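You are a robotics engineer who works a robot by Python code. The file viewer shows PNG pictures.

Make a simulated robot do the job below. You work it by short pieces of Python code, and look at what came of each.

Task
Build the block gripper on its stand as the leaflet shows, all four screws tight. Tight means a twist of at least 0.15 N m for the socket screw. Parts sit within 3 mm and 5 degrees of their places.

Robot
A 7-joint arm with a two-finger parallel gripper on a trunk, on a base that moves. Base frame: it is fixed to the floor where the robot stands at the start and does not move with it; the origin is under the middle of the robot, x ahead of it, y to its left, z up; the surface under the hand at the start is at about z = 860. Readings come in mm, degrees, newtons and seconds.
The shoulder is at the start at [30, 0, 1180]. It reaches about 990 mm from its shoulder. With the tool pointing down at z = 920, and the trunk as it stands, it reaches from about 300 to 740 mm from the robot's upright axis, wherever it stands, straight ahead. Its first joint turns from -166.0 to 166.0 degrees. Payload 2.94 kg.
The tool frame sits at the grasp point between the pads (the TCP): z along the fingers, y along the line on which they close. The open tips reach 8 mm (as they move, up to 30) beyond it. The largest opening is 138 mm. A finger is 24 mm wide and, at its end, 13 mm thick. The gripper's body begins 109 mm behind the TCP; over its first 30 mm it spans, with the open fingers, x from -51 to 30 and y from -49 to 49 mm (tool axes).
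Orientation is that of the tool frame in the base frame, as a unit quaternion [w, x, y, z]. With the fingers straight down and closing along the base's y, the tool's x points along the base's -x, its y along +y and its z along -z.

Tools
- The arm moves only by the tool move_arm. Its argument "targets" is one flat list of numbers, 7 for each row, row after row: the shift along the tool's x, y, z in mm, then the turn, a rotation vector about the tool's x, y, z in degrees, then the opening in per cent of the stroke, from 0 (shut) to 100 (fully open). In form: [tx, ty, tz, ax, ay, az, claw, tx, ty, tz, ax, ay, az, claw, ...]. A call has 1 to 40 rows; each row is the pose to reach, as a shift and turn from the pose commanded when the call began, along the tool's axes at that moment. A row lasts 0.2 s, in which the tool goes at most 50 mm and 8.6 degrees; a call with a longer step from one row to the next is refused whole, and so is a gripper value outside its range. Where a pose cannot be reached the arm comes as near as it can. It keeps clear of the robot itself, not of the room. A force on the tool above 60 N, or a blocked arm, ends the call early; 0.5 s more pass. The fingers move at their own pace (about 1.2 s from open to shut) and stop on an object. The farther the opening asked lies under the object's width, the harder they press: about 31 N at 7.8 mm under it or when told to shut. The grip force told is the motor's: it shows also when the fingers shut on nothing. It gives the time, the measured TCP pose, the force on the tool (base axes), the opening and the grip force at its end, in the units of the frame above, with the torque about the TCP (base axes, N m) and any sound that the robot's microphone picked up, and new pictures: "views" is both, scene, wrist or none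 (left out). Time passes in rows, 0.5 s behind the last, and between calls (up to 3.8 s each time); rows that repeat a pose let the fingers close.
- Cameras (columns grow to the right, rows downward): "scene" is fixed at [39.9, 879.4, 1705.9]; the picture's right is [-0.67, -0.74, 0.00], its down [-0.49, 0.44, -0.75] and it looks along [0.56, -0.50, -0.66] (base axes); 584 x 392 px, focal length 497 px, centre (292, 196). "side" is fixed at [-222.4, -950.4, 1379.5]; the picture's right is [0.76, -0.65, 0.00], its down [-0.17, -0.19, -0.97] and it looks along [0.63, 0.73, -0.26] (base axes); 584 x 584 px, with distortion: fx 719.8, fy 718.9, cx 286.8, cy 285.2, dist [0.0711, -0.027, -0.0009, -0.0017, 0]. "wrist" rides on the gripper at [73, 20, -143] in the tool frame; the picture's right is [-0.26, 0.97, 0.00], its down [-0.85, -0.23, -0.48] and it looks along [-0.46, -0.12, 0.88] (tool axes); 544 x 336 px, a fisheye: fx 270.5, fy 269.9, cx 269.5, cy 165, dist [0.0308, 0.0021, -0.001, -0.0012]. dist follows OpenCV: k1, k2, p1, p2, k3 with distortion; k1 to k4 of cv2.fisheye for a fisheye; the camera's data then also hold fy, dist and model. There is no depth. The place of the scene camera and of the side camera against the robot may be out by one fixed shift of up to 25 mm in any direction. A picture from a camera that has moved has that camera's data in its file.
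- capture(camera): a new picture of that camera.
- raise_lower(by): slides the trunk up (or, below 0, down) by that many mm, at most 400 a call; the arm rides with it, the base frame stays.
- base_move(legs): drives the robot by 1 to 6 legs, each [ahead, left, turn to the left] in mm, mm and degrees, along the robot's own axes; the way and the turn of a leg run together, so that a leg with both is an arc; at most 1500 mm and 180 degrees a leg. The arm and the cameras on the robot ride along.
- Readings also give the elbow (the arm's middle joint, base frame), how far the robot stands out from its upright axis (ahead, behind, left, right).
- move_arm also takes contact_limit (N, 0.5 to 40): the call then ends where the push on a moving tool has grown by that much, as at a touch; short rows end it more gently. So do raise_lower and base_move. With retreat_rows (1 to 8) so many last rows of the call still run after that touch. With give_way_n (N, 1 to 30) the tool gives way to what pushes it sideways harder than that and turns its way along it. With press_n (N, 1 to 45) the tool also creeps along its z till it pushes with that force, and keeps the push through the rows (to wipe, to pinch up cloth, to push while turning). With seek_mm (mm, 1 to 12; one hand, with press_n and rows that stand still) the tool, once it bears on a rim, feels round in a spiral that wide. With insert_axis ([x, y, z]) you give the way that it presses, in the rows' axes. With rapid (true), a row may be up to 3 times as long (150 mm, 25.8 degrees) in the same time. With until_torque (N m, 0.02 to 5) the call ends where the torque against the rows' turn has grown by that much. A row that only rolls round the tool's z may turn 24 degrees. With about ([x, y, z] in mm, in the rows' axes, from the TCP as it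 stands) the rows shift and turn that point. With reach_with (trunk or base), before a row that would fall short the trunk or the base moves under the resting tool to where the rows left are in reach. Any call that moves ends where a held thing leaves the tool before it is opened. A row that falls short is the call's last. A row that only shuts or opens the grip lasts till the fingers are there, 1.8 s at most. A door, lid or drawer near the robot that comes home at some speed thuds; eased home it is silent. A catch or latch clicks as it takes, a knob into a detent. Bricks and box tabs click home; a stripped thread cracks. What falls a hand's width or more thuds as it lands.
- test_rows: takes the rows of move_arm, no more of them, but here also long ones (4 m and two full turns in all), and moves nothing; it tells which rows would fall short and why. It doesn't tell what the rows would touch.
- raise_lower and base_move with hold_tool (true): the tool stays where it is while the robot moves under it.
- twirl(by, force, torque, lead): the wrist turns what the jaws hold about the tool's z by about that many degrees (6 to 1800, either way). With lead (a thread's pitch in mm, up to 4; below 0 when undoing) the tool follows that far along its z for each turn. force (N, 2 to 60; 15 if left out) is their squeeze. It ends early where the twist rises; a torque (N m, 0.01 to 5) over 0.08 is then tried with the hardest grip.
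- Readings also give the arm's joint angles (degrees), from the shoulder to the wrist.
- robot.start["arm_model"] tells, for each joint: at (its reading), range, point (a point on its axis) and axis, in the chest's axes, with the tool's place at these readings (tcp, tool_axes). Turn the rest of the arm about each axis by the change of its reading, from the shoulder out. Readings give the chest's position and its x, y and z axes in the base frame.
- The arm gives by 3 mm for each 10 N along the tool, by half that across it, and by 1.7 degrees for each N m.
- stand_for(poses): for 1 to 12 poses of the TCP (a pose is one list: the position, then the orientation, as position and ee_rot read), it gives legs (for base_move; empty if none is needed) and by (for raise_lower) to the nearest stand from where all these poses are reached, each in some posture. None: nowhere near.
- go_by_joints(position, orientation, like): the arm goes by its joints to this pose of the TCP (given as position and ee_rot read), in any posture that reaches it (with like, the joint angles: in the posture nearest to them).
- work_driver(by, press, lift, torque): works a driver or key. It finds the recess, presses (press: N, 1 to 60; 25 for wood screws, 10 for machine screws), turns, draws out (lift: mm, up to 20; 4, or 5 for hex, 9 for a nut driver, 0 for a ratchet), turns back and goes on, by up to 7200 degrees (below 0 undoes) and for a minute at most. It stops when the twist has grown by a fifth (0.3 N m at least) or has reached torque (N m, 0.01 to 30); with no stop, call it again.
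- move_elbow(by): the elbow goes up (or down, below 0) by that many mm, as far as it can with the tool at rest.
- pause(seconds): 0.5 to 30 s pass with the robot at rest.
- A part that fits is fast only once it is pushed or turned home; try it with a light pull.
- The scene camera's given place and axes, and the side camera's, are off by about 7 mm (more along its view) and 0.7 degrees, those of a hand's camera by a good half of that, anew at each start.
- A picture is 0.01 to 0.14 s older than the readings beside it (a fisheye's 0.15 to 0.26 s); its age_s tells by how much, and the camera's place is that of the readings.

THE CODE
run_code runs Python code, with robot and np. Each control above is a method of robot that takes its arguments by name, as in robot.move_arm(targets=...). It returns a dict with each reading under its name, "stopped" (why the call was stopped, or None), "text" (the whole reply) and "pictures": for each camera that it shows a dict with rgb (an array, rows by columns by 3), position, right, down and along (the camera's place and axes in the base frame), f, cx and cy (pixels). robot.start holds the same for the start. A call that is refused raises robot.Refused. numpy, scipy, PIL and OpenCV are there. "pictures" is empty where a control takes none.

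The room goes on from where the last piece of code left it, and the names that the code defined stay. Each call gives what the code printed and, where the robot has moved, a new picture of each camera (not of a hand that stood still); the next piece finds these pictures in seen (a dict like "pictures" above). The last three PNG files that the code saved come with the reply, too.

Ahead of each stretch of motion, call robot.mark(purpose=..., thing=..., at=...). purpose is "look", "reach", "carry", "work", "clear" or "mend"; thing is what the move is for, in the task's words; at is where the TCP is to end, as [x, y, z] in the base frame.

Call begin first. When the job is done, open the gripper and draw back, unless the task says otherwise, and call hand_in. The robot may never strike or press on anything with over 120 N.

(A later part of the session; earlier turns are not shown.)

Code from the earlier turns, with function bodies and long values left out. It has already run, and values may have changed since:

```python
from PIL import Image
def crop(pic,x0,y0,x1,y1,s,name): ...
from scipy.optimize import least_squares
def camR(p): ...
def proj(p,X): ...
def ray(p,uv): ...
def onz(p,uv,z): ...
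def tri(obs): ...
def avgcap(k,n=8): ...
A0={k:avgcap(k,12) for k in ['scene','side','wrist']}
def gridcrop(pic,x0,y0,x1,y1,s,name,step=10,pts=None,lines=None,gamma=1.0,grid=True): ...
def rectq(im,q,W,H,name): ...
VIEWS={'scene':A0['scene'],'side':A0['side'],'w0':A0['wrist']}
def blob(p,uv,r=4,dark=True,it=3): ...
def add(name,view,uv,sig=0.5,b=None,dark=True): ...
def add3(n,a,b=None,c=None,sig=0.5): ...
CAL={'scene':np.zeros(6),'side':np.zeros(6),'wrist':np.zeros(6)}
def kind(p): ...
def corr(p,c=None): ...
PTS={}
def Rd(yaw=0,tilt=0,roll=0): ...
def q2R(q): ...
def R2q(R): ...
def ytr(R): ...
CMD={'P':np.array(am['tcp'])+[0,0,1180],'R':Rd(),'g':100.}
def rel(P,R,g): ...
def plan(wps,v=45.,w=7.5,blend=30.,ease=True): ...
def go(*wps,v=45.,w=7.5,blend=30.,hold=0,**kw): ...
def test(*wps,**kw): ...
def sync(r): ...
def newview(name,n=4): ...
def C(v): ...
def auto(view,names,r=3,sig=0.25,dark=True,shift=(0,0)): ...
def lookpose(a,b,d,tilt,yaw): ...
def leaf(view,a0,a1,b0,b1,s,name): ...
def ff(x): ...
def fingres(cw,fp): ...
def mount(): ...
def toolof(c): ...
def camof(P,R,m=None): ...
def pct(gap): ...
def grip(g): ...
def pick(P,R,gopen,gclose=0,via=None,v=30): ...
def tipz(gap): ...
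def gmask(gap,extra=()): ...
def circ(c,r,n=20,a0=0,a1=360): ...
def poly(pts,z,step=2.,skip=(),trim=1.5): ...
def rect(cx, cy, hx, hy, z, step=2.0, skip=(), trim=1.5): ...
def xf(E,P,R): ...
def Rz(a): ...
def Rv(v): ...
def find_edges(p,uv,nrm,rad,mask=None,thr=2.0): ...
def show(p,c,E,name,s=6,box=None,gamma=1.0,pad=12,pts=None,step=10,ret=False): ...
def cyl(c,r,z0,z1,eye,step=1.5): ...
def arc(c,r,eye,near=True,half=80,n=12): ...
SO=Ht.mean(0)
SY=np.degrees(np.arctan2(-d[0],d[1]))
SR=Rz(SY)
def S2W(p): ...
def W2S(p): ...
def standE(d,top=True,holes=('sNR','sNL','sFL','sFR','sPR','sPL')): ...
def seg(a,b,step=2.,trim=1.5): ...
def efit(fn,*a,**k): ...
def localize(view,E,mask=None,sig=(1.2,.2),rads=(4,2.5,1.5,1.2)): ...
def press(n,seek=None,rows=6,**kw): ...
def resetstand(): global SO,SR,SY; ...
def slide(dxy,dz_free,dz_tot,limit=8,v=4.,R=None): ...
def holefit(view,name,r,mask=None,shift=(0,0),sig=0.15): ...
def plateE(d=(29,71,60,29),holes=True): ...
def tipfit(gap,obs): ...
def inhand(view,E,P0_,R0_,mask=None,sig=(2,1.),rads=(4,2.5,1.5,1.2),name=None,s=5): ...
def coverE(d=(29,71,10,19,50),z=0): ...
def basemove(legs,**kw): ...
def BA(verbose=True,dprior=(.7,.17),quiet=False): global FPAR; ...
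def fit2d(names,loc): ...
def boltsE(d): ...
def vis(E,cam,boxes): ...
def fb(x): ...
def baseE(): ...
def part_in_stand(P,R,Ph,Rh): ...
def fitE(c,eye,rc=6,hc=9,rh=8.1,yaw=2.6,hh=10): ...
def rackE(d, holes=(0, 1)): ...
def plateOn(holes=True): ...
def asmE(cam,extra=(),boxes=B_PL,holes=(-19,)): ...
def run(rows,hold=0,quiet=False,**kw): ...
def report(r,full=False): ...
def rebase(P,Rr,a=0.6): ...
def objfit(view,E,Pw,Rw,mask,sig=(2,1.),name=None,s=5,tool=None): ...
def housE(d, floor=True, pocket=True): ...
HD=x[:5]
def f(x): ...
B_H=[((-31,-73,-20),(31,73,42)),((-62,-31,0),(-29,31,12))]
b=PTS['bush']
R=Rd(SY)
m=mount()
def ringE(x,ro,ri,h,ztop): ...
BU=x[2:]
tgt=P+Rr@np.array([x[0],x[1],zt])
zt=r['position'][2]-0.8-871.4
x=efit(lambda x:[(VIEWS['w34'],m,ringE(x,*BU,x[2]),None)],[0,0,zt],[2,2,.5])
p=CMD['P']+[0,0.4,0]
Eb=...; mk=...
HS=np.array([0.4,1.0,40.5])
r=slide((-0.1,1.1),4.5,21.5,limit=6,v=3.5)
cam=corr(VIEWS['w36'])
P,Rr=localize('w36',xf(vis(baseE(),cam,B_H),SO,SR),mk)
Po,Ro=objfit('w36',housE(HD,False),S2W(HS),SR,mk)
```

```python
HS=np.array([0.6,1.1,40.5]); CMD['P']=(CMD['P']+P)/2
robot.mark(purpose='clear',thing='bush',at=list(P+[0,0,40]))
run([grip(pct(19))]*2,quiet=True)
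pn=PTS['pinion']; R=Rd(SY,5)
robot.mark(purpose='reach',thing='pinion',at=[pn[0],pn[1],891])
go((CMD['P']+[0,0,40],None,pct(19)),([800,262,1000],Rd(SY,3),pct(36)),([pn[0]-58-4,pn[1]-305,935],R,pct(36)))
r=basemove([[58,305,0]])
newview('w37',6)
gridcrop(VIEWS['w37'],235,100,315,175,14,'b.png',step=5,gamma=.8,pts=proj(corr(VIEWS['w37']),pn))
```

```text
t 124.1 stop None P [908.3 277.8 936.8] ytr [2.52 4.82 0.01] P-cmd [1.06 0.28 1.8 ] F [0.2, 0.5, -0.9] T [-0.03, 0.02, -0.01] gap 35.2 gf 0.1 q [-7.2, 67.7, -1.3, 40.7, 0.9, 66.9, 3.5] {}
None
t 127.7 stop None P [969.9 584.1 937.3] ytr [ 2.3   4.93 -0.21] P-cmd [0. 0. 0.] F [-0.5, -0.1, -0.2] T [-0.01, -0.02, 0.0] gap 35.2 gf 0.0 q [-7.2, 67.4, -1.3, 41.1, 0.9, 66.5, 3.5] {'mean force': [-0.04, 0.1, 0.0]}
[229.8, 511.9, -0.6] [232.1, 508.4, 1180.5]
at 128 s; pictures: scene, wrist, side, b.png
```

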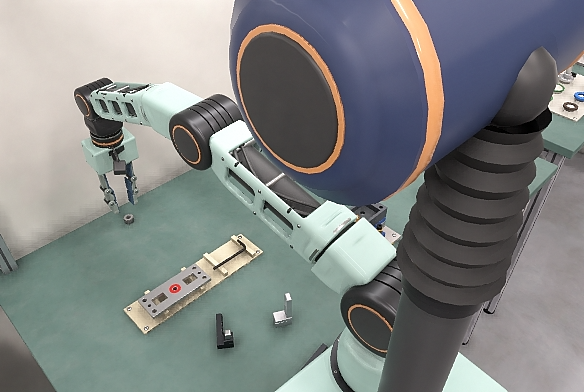

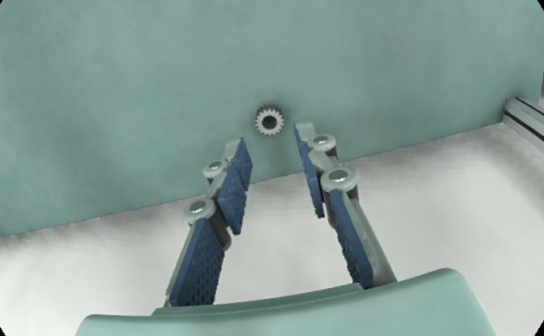

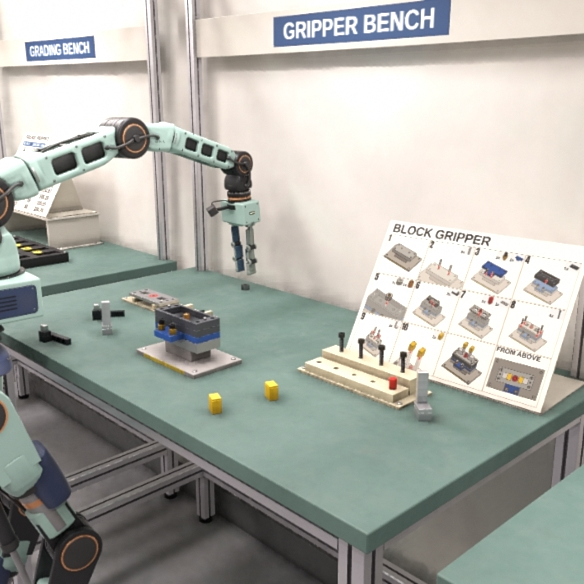

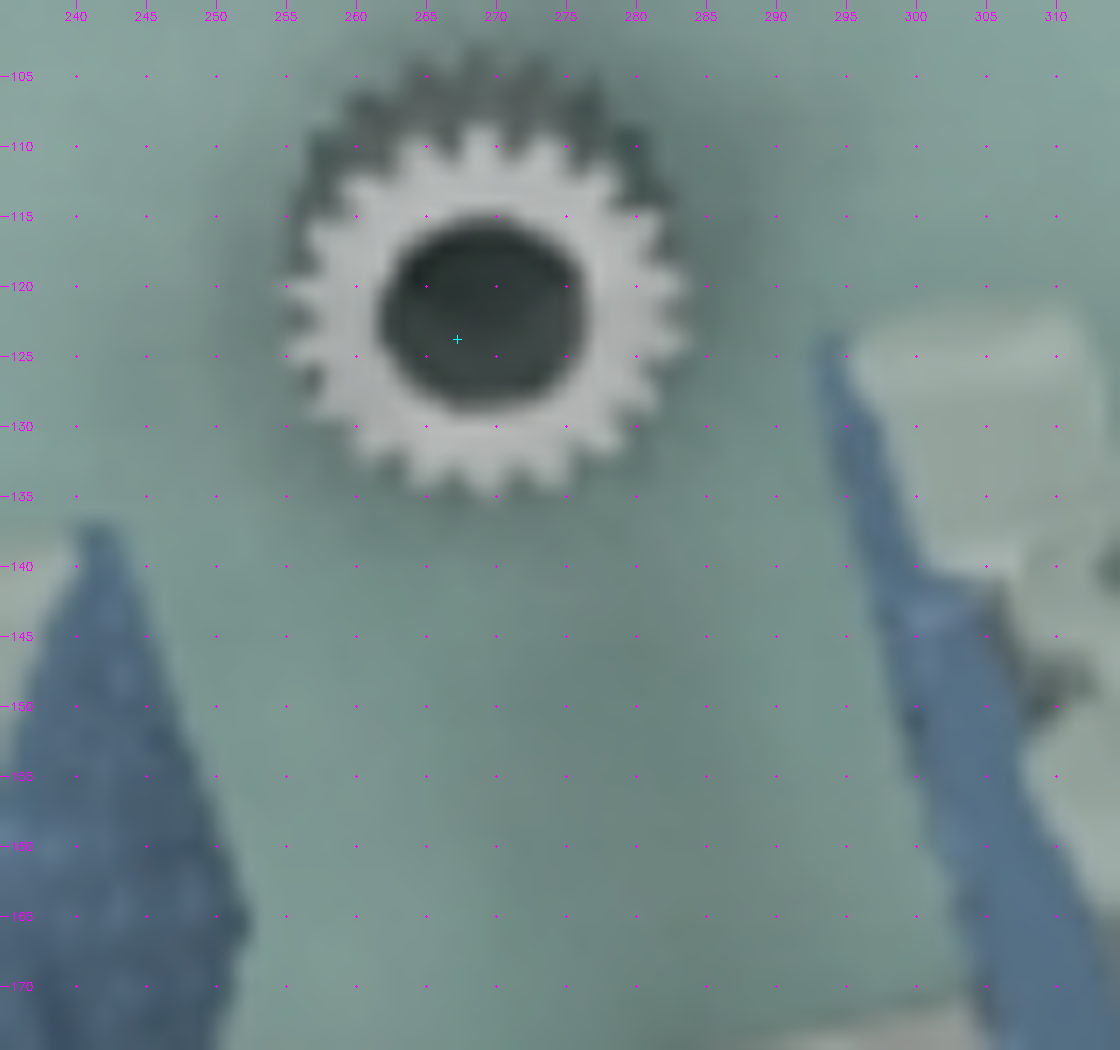

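```python
c=camof(CMD['P'],CMD['R']); pn=onz(c,(269.15,122.0),871.8); print(pn,onz(c,(255,122),871.8)-onz(c,(283.6,122),871.8),onz(c,(261.6,122),871.8)-onz(c,(276.7,122),871.8))
R=Rd(SY,5); p=pn+[-2.1,-0.1,0]; p[2]=892.5
r=go((p+[0,0,15],R,pct(35)),(p,R,pct(33)),v=15,blend=8,hold=2)
newview('w38',4); SD={k:avgcap(k,4) for k in ('side',)}
gridcrop(VIEWS['w38'],235,105,315,185,13,'b.png',step=5,gamma=.8)
gridcrop(SD['side'],220,255,270,300,16,'a.png',step=5,gamma=.8)
Rh=R.T; P0h=R.T@(pn-CMD['P'])
x=efit(lambda x:[(VIEWS['w38'],m,xf(circ([0,0,0],x[3],30),P0h+x[:3],Rh),None)],[0,0,0,6],[2,2,.5,.3]); print(P0h+x[:3])
```

```text
[969.14 583.72 871.8 ] [ -5.33 -22.78   0.  ] [ -2.81 -12.02   0.  ]
t 129.2 stop None P [967.8 582.6 893.1] ytr [ 2.76  4.81 -0.12] P-cmd [ 0.76 -1.02  0.6 ] F [-0.5, 0.0, 0.9] T [0.03, 0.02, -0.01] gap 33.3 gf 0.1 q [-7.1, 70.5, -1.1, 42.5, 0.8, 62.3, 2.9] {'mean force': [0.19, -0.54, -0.07]}
efit n=30 med|e|=0.11 x [-0.84  0.13 -0.02  6.28] sd [0.27 0.14 0.5  0.1 ]
[-1.13  0.14 20.78]
at 129 s; pictures: scene, wrist, side, b.png, a.png
```

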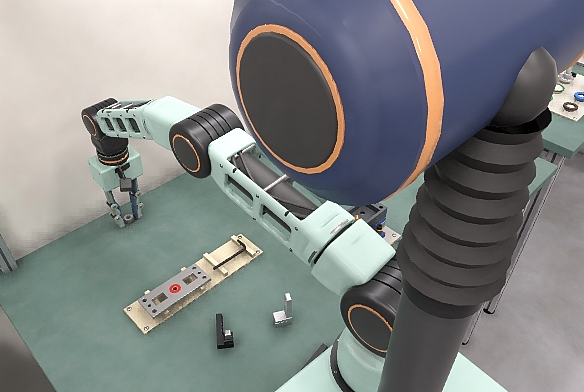

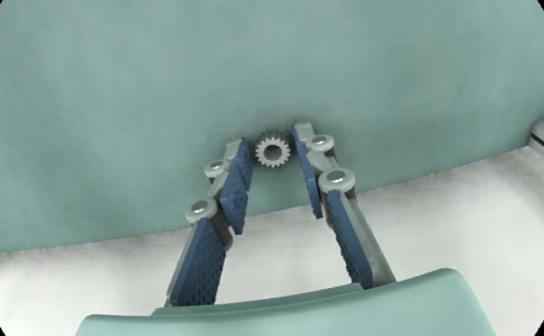

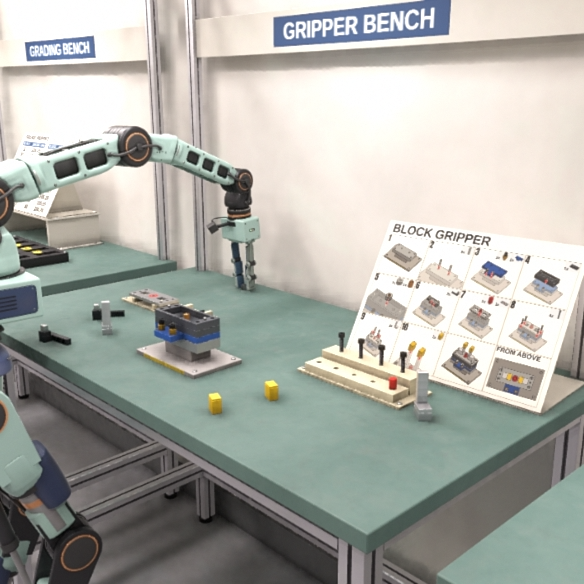

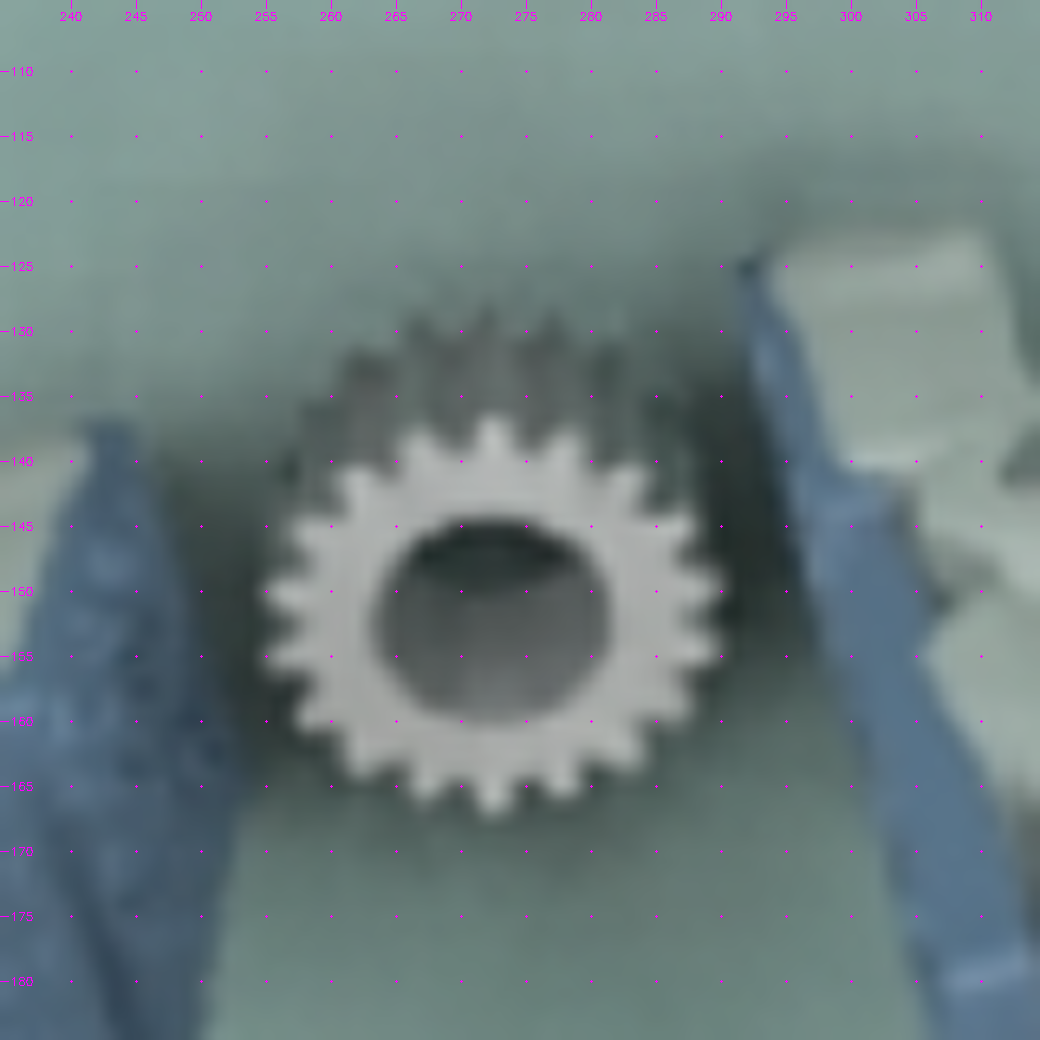

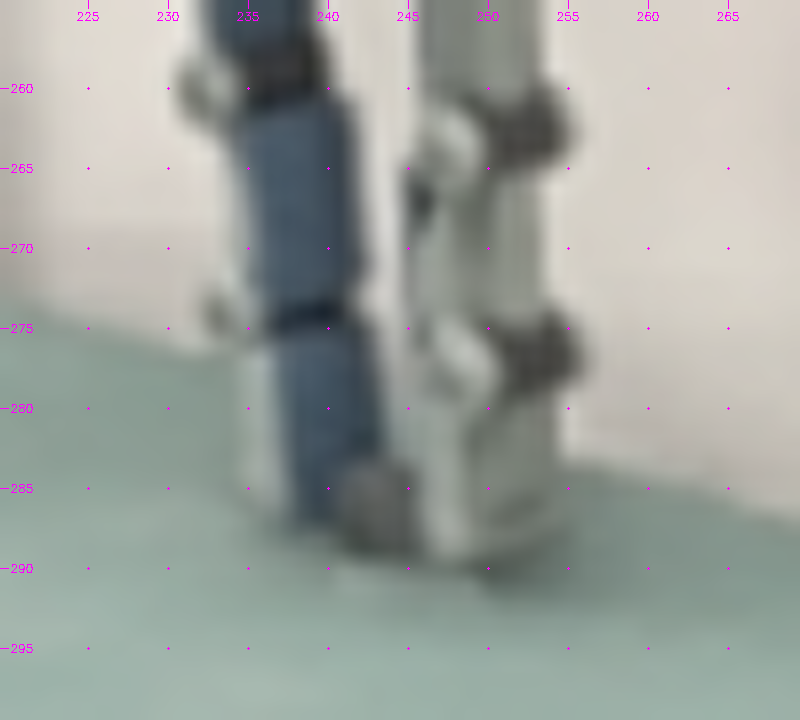

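```python
Pg=P0h+x[:3]; p=CMD['P'].copy()
r=run([(p,R,pct(28))]+[(p,R,pct(18.5))]*3)
if 19.5<r['finger_gap']<25:
    g=CMD['g']; Tp=S2W([HS[0],HS[1],58])-R@Pg
    robot.mark(purpose='carry',thing='pinion onto the bush',at=[Tp[0],Tp[1],973])
    go((CMD['P']+[-4,0,45],R,g),([Tp[0]+61,Tp[1]+308,1015],R,g),v=45)
    r=basemove([[-61,-308,0]])
    go((Tp,R,g),v=12,hold=3)
    newview('w39',4); mk=gmask(24,[[[x_,y_,z_] for x_ in(-14,12) for y_ in(-12,12) for z_ in(19,36)]])
    cam=corr(VIEWS['w39']); Eb=xf(vis(baseE(),cam,B_H),SO,SR); P,Rr=localize('w39',Eb,mk)
    Po,Ro=objfit('w39',housE(HD,False),S2W(HS),SR,mk,name='a.png'); part_in_stand(P,Rr,Po,Ro)
    x=efit(lambda x:[(VIEWS['w39'],m,xf(circ([0,0,0],x[3],30),Pg+x[:3],Rh),None)],[0,0,0,6.28],[2,2,.3,.1],rads=(2,1.5,1.2)); Pg=Pg+x[:3]
    print('pinion top in housing frame',Ro.T@(Pg-Po))
    gridcrop(VIEWS['w39'],235,105,315,185,13,'b.png',step=5,gamma=.7)
```

```text
t 130.6 stop None P [967.8 582.6 893.1] ytr [ 2.76  4.81 -0.12] P-cmd [ 0.76 -1.02  0.6 ] F [-0.5, 0.1, -0.3] T [-0.02, -0.01, -0.02] gap 21.0 gf 6.9 q [-7.1, 70.5, -1.1, 42.5, 0.8, 62.3, 2.9] {'mean force': [-0.05, -0.06, 0.23]}
t 133.3 stop None P [ 611.7  540.5 1014.9] ytr [ 2.87  4.93 -0.12] P-cmd [ 1.45 -1.01 -0.1 ] F [0.3, 0.0, 0.4] T [0.05, -0.01, 0.03] gap 21.0 gf 6.4 q [-7.3, 7.0, -1.4, 133.3, -0.2, 34.7, 2.5] {}
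None
t 137.1 stop None P [ 548.6  233.7 1014.5] ytr [ 2.76  4.81 -0.12] P-cmd [0. 0. 0.] F [0.4, -0.2, -0.7] T [-0.03, 0.02, -0.01] gap 21.0 gf 6.7 q [-7.3, 7.2, -1.4, 133.1, -0.2, 34.9, 2.5] {'mean force': [0.06, -0.03, -0.31]}
[168.0, 203.9, -0.6] [168.9, 203.7, 1180.4]
t 138.6 stop None P [547.8 232.4 992.6] ytr [ 2.76  4.81 -0.12] P-cmd [-1.45 -1.11  0.35] F [-0.2, -0.4, -0.9] T [0.06, -0.03, 0.02] gap 21.0 gf 6.0 q [-7.1, 10.2, -1.4, 134.3, 0.0, 30.7, 2.3] {'mean force': [-0.13, -0.25, -0.56]}
efit n=86 med|e|=0.11 x [-0.21 -0.47  0.12  0.    0.02 -0.01] sd [0.43 0.53 0.33 0.19 0.19 0.08]
w39 tool [548.43 232.2  991.54] ytr [ 2.83  4.74 -0.  ] in stand [-3.22 -0.3  77.89] est-cmd [-0.82 -1.31 -0.71]
efit n=259 med|e|=0.12 x [-0.01  0.04 -0.17  0.11  0.07 -0.02] sd [0.09 0.12 0.19 0.33 0.3  0.12]
part in stand [ 0.59  1.14 40.67] rot [-0.12  0.07  0.01]
efit n=30 med|e|=0.07 x [ 0.17 -0.27 -0.01  6.3 ] sd [0.19 0.13 0.3  0.07]
pinion top in housing frame [-1.16 -1.61 16.59]
at 139 s; pictures: scene, wrist, side, a.png, b.png
```

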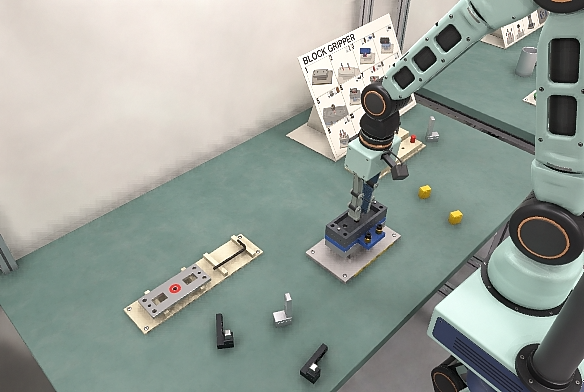

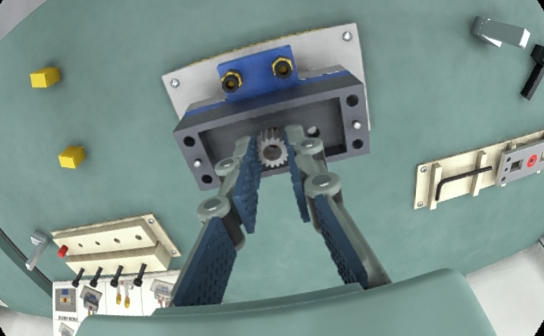

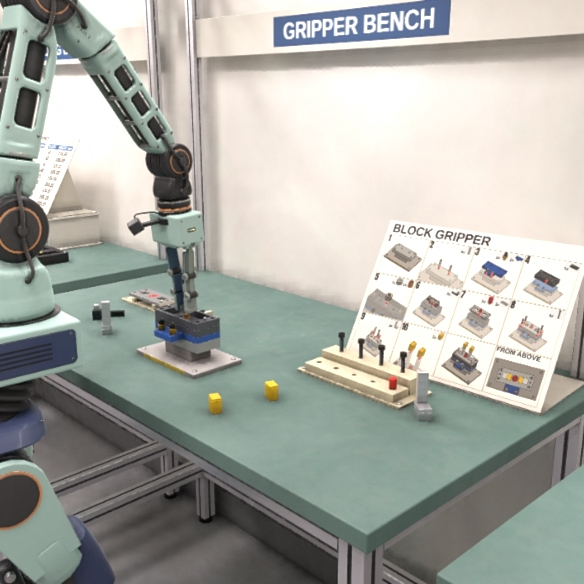

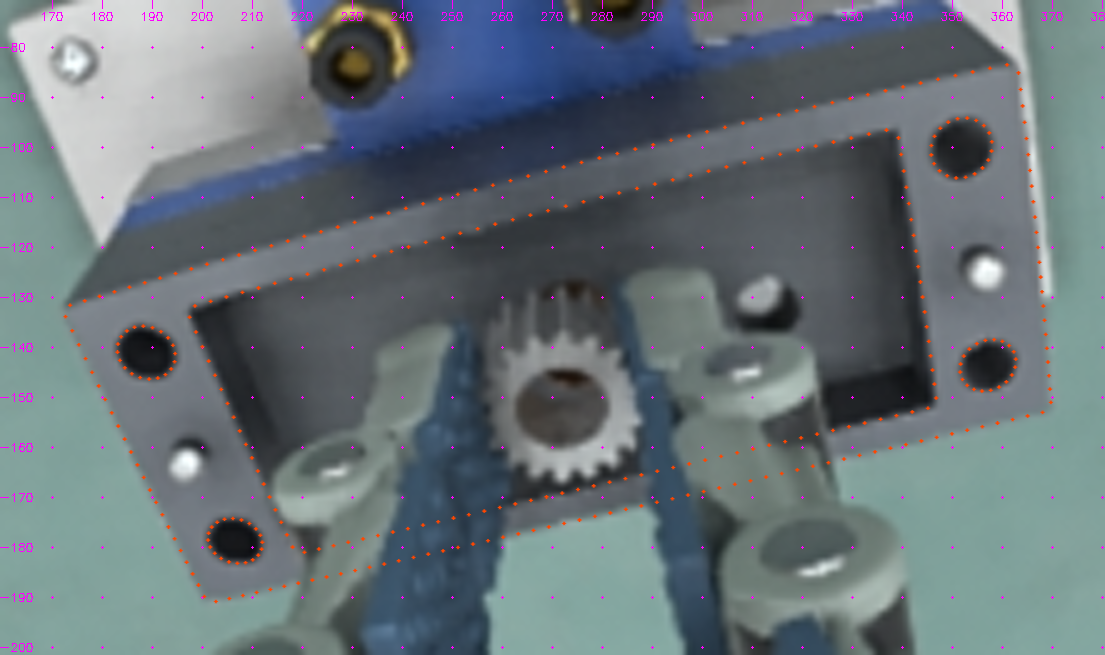

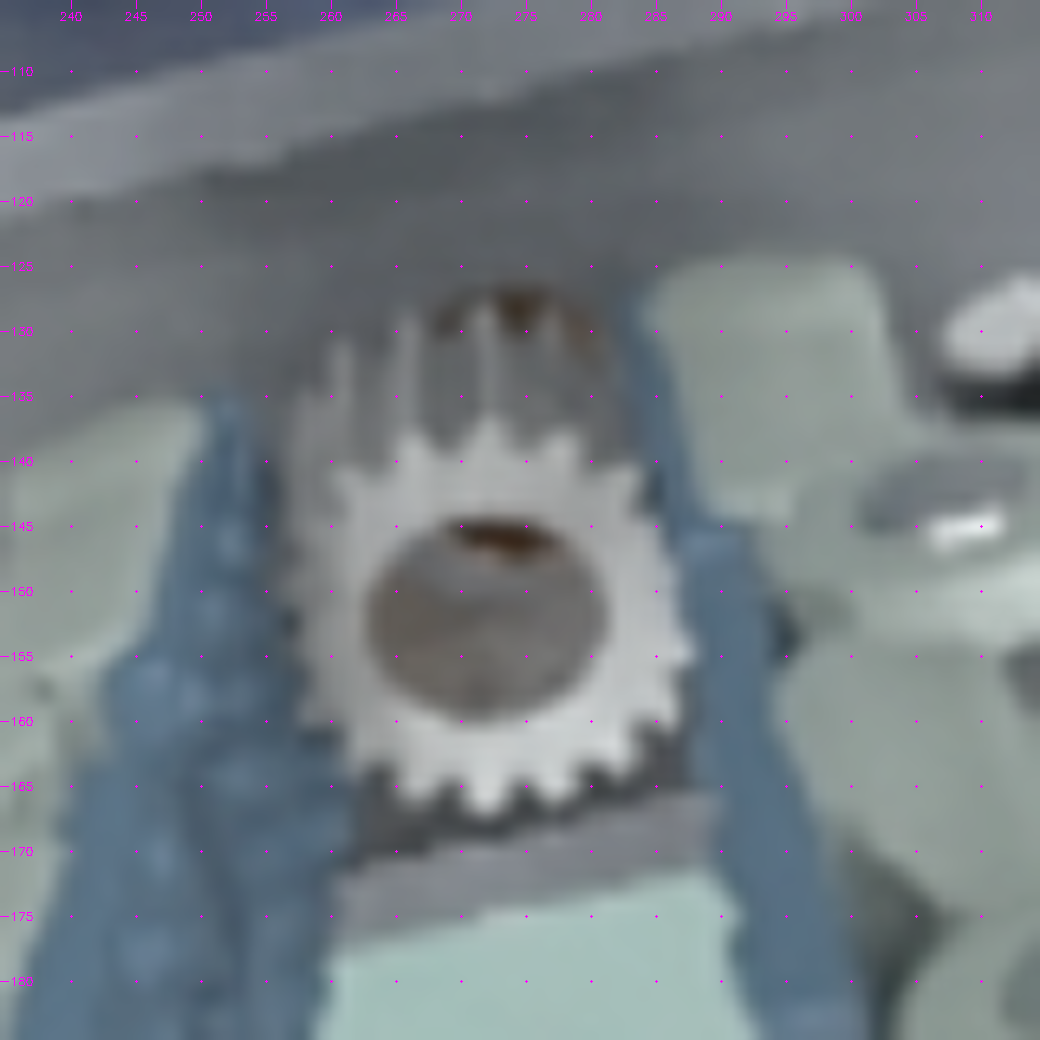

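```python
d=SR@[1.0,1.4,0]
r=slide(d[:2],4.5,21,limit=4,v=3.5)
newview('w40',3)
cam=corr(VIEWS['w40']); P,Rr=localize('w40',xf(vis(baseE(),cam,B_H),SO,SR),mk)
Po,Ro=objfit('w40',housE(HD,False),S2W(HS),SR,mk); part_in_stand(P,Rr,Po,Ro); print('pinion top in housing frame',Ro.T@(Pg-Po))
gridcrop(VIEWS['w40'],235,105,315,185,13,'b.png',step=5,gamma=.7)
```

```text
t 141.0 stop stopped in row 8: the force on the tool changed by as much as was asked; the commanded pose now lies on the row's line, as far along as the tool got P [549.2 234.6 973.6] ytr [ 2.76  4.81 -0.12] P-cmd [-0.99 -0.35  0.  ] F [0.1, -0.6, -0.8] T [-0.03, -0.01, 0.02] gap 19.9 gf 4.6 q [-7.3, 13.1, -1.3, 134.9, 0.0, 27.2, 2.6] {}
efit n=87 med|e|=0.11 x [ 0.35 -1.18  0.34  0.01 -0.01  0.  ] sd [0.37 0.48 0.3  0.19 0.19 0.07]
w40 tool [549.39 233.92 972.45] ytr [2.85 4.77 0.04] in stand [-2.19  1.37 58.8 ] est-cmd [-0.8  -1.04 -1.15]
efit n=260 med|e|=0.13 x [ 0.03  0.04 -0.16  0.21 -0.08  0.01] sd [0.1  0.13 0.18 0.34 0.28 0.13]
part in stand [ 0.56  1.14 40.66] rot [-0.21 -0.08 -0.03]
pinion top in housing frame [-0.07  0.13 -2.49]
at 141 s; pictures: scene, wrist, side, b.png
```

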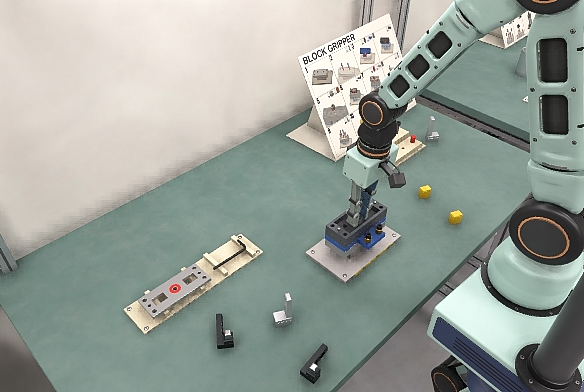

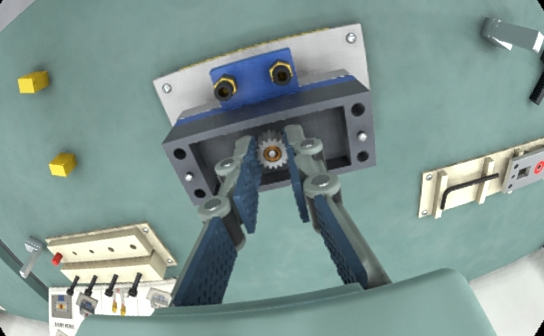

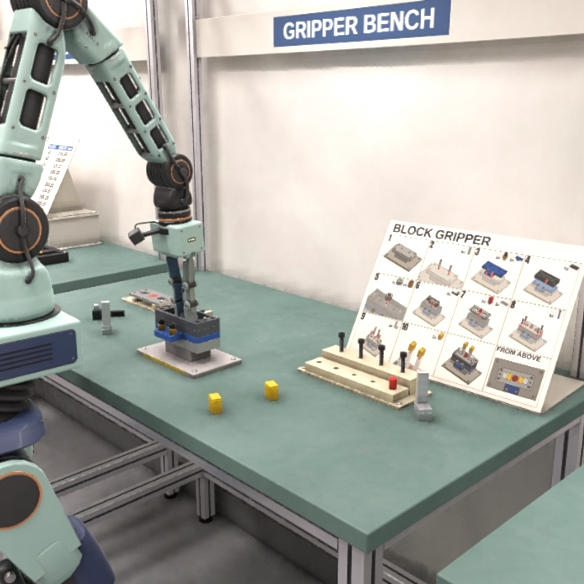

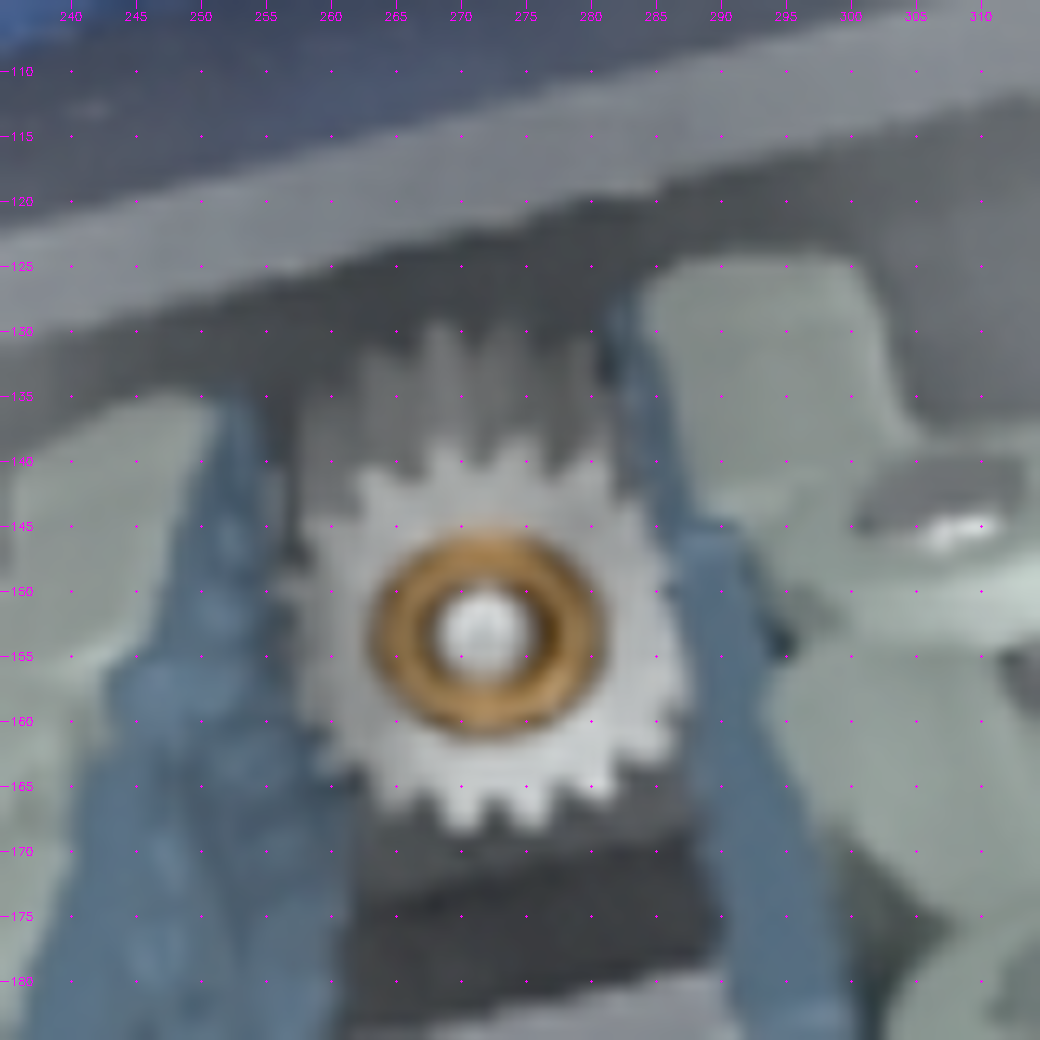

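```python
gridcrop(VIEWS['w33'],280,5,405,100,11,'a.png',step=5,gamma=.55)
gridcrop(VIEWS['w34'],283,0,415,100,11,'b.png',step=5,gamma=.55)
a=gridcrop(VIEWS['w34'],410,180,490,265,10,None,step=5,gamma=.5); b=gridcrop(A0['side'],30,315,80,352,int(850/37),None,step=5,gamma=.6)
Image.fromarray(np.hstack([a[:b.shape[0]],b])).save('c.png')
```

```text
at 141 s; pictures: a.png, b.png, c.png
```

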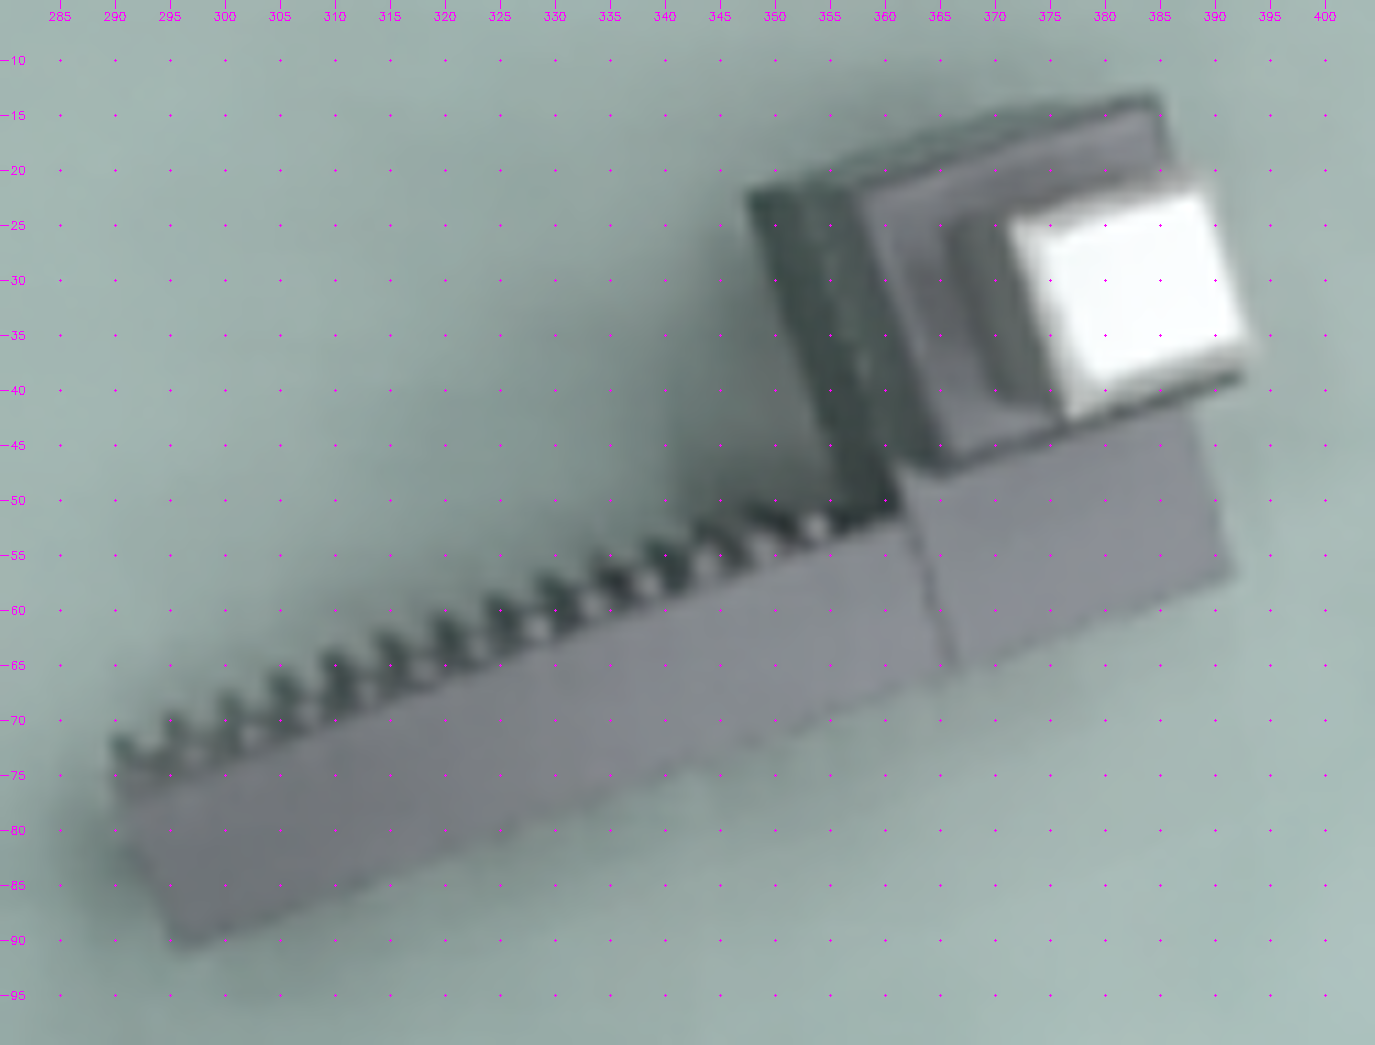

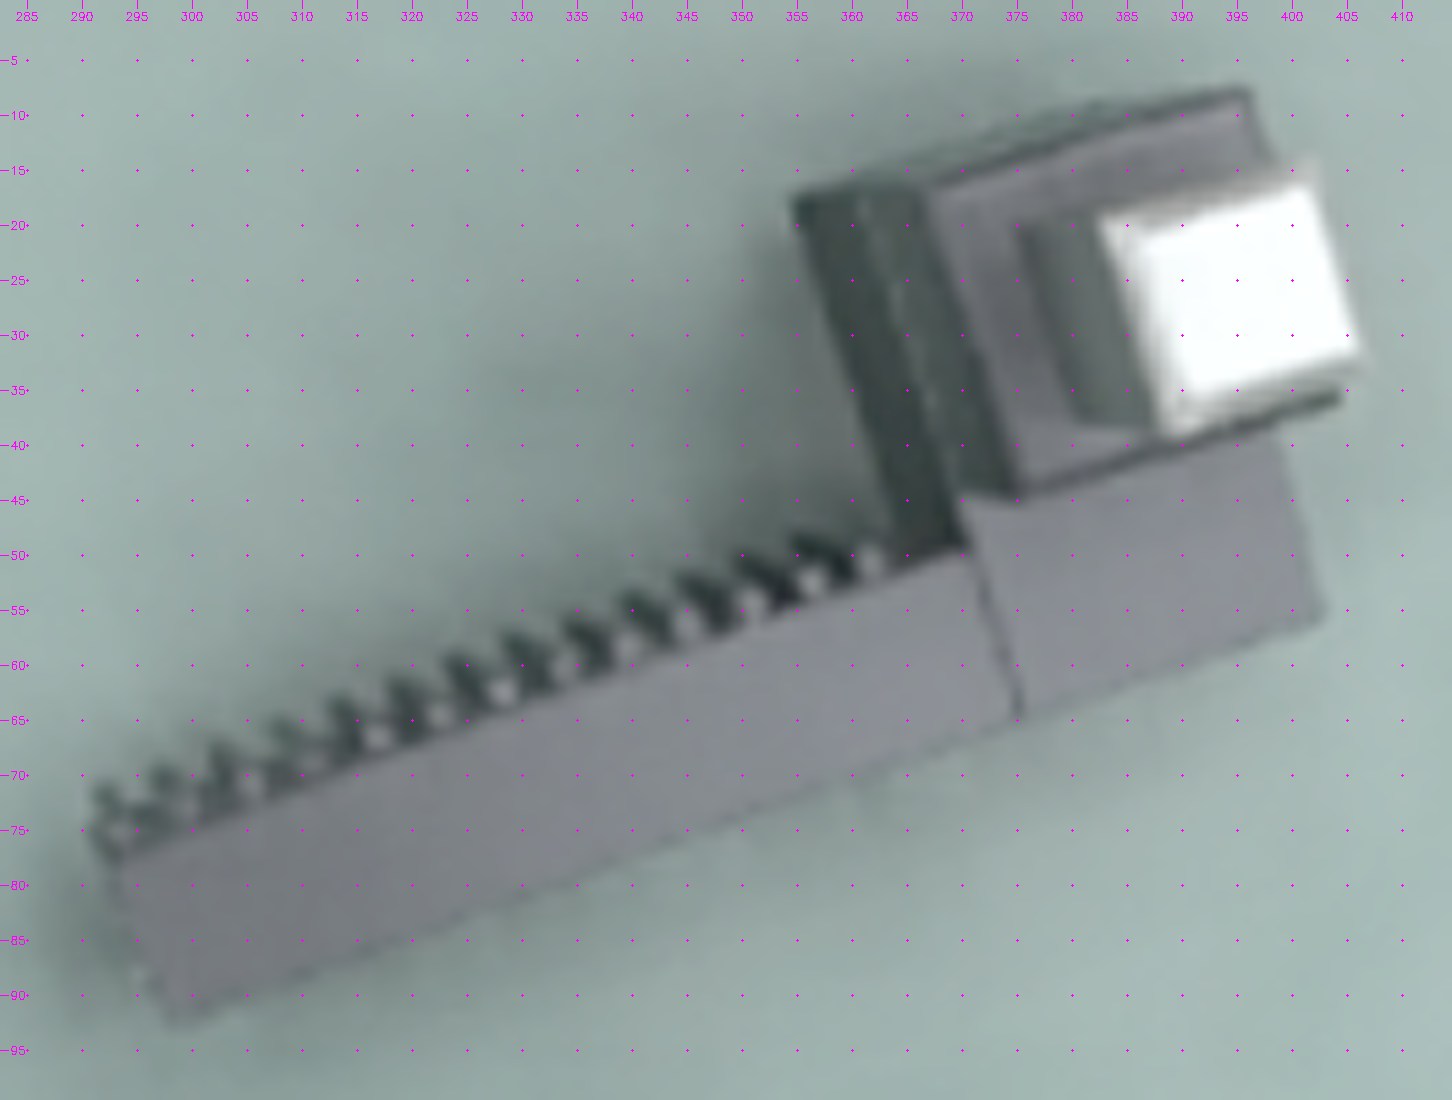

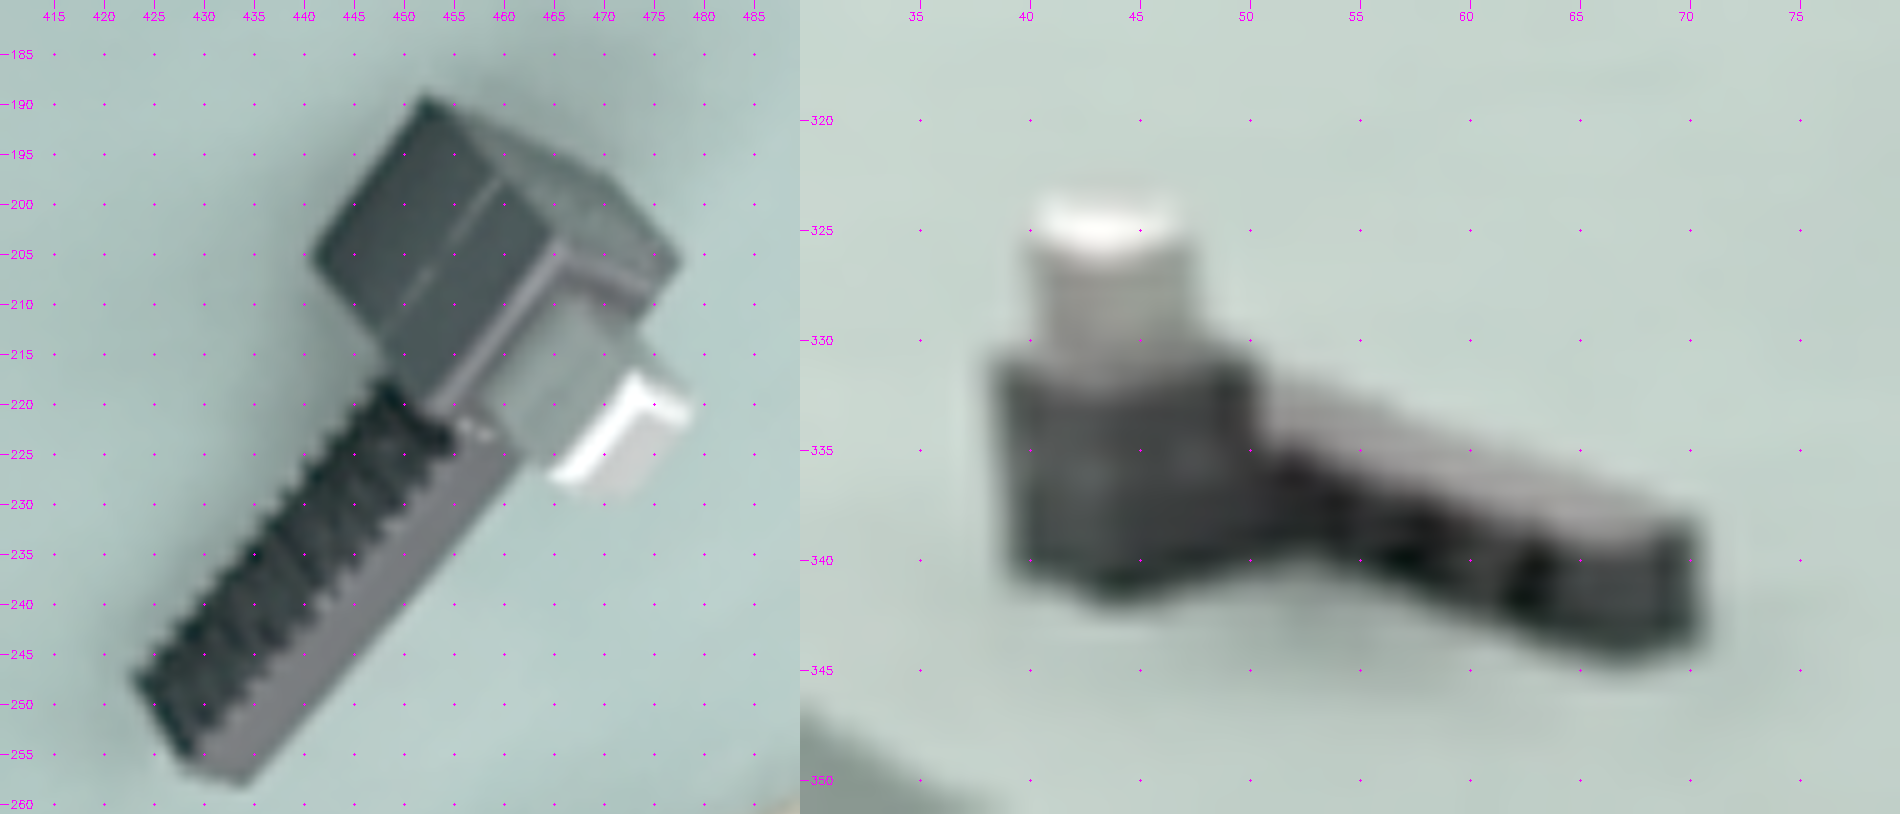

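```python
def rkpts(d):
    cx,cy,hb,hr,xi,xo,L,ph,hp=d
    return dict(b0=(-cx,-cy,0),t1=(-cx,-cy,hb),t2=(-cx,cy,hb),t3=(cx,-cy,hb),t4=(cx,cy,hb),r1=(xo,cy,hr),r2=(xo,-cy,hr),r3=(xi,-cy,hr),r4=(xo,-L,hr),r5=(xi,-L,hr),p1=(-ph,-ph,hb),p2=(ph,-ph,hb),pt=(0,0,hp),b1=(-cx,cy,0),b2=(xo,cy,0),b3=(xo,-L,0))
ob={'w34':dict(b0=(354.5,17.5),t1=(366.5,16.5),t2=(396.5,7.3),t3=(375.3,45.3),t4=(404.7,36.3),r1=(403,56),r2=(375.5,65),r3=(371,49.6),r4=(298.3,93),r5=(293.2,78),p1=(374.7,20),p2=(380.5,38),pt=(396.2,26.4)),
    'w33':dict(b0=(347.5,22),t1=(357.5,21.7),t2=(385,12.8),t3=(365,48),t4=(392.7,39),r1=(392,57),r2=(366,65.7),r3=(361.7,51.6),r4=(296,91),r5=(291.2,77),p1=(365,24.5),p2=(370,41),pt=(384,30.8)),
    'scene':dict(pt=(313.2,366.4),b1=(313.2,383.7),r1=(299.5,370.3),r4=(322.8,342.7),b2=(299.8,374),t4=(306,371.7)),
    'side':dict(pt=(43.6,324.4),b0=(44,342.2),b3=(70.7,343.7),r4=(70.5,338),t2=(38.2,330.8))}
def f(x):
    pts=rkpts(x[3:12]); r=[]
    for i,(v,o) in enumerate(ob.items()):
        c=corr(VIEWS[v],CAL['wrist']+x[12+6*i:18+6*i]) if i<2 else C(v)
        for k,uv in o.items(): r+=list((proj(c,np.array([x[0],x[1],858.4])+Rz(x[2])@pts[k])[0]-uv)/(0.35 if i<2 else 0.5))
    return np.r_[r,x[12:]/np.tile([1.5,1.5,1,.2,.2,.2],2)]
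s=least_squares(f,[376,530,5,9,9,22,12,11,22,60,6,34]+[0]*12,loss='soft_l1'); print(s.x[:12],np.abs(s.fun).max()); RKA=s.x[:3]; RKD=s.x[3:12]
o=leaf('wL2',135,185,135,165,30,'a.png'); o=leaf('wL2',10,110,20,80,14,'b.png'); o=leaf('wL1',230,290,130,165,22,'c.png')
```

```text
[377.49 528.83  10.16   8.75   9.89  23.11  12.86  12.32  22.48  61.59   5.51  37.15] 1.4521302756629342
at 141 s; pictures: a.png, b.png, c.png
```

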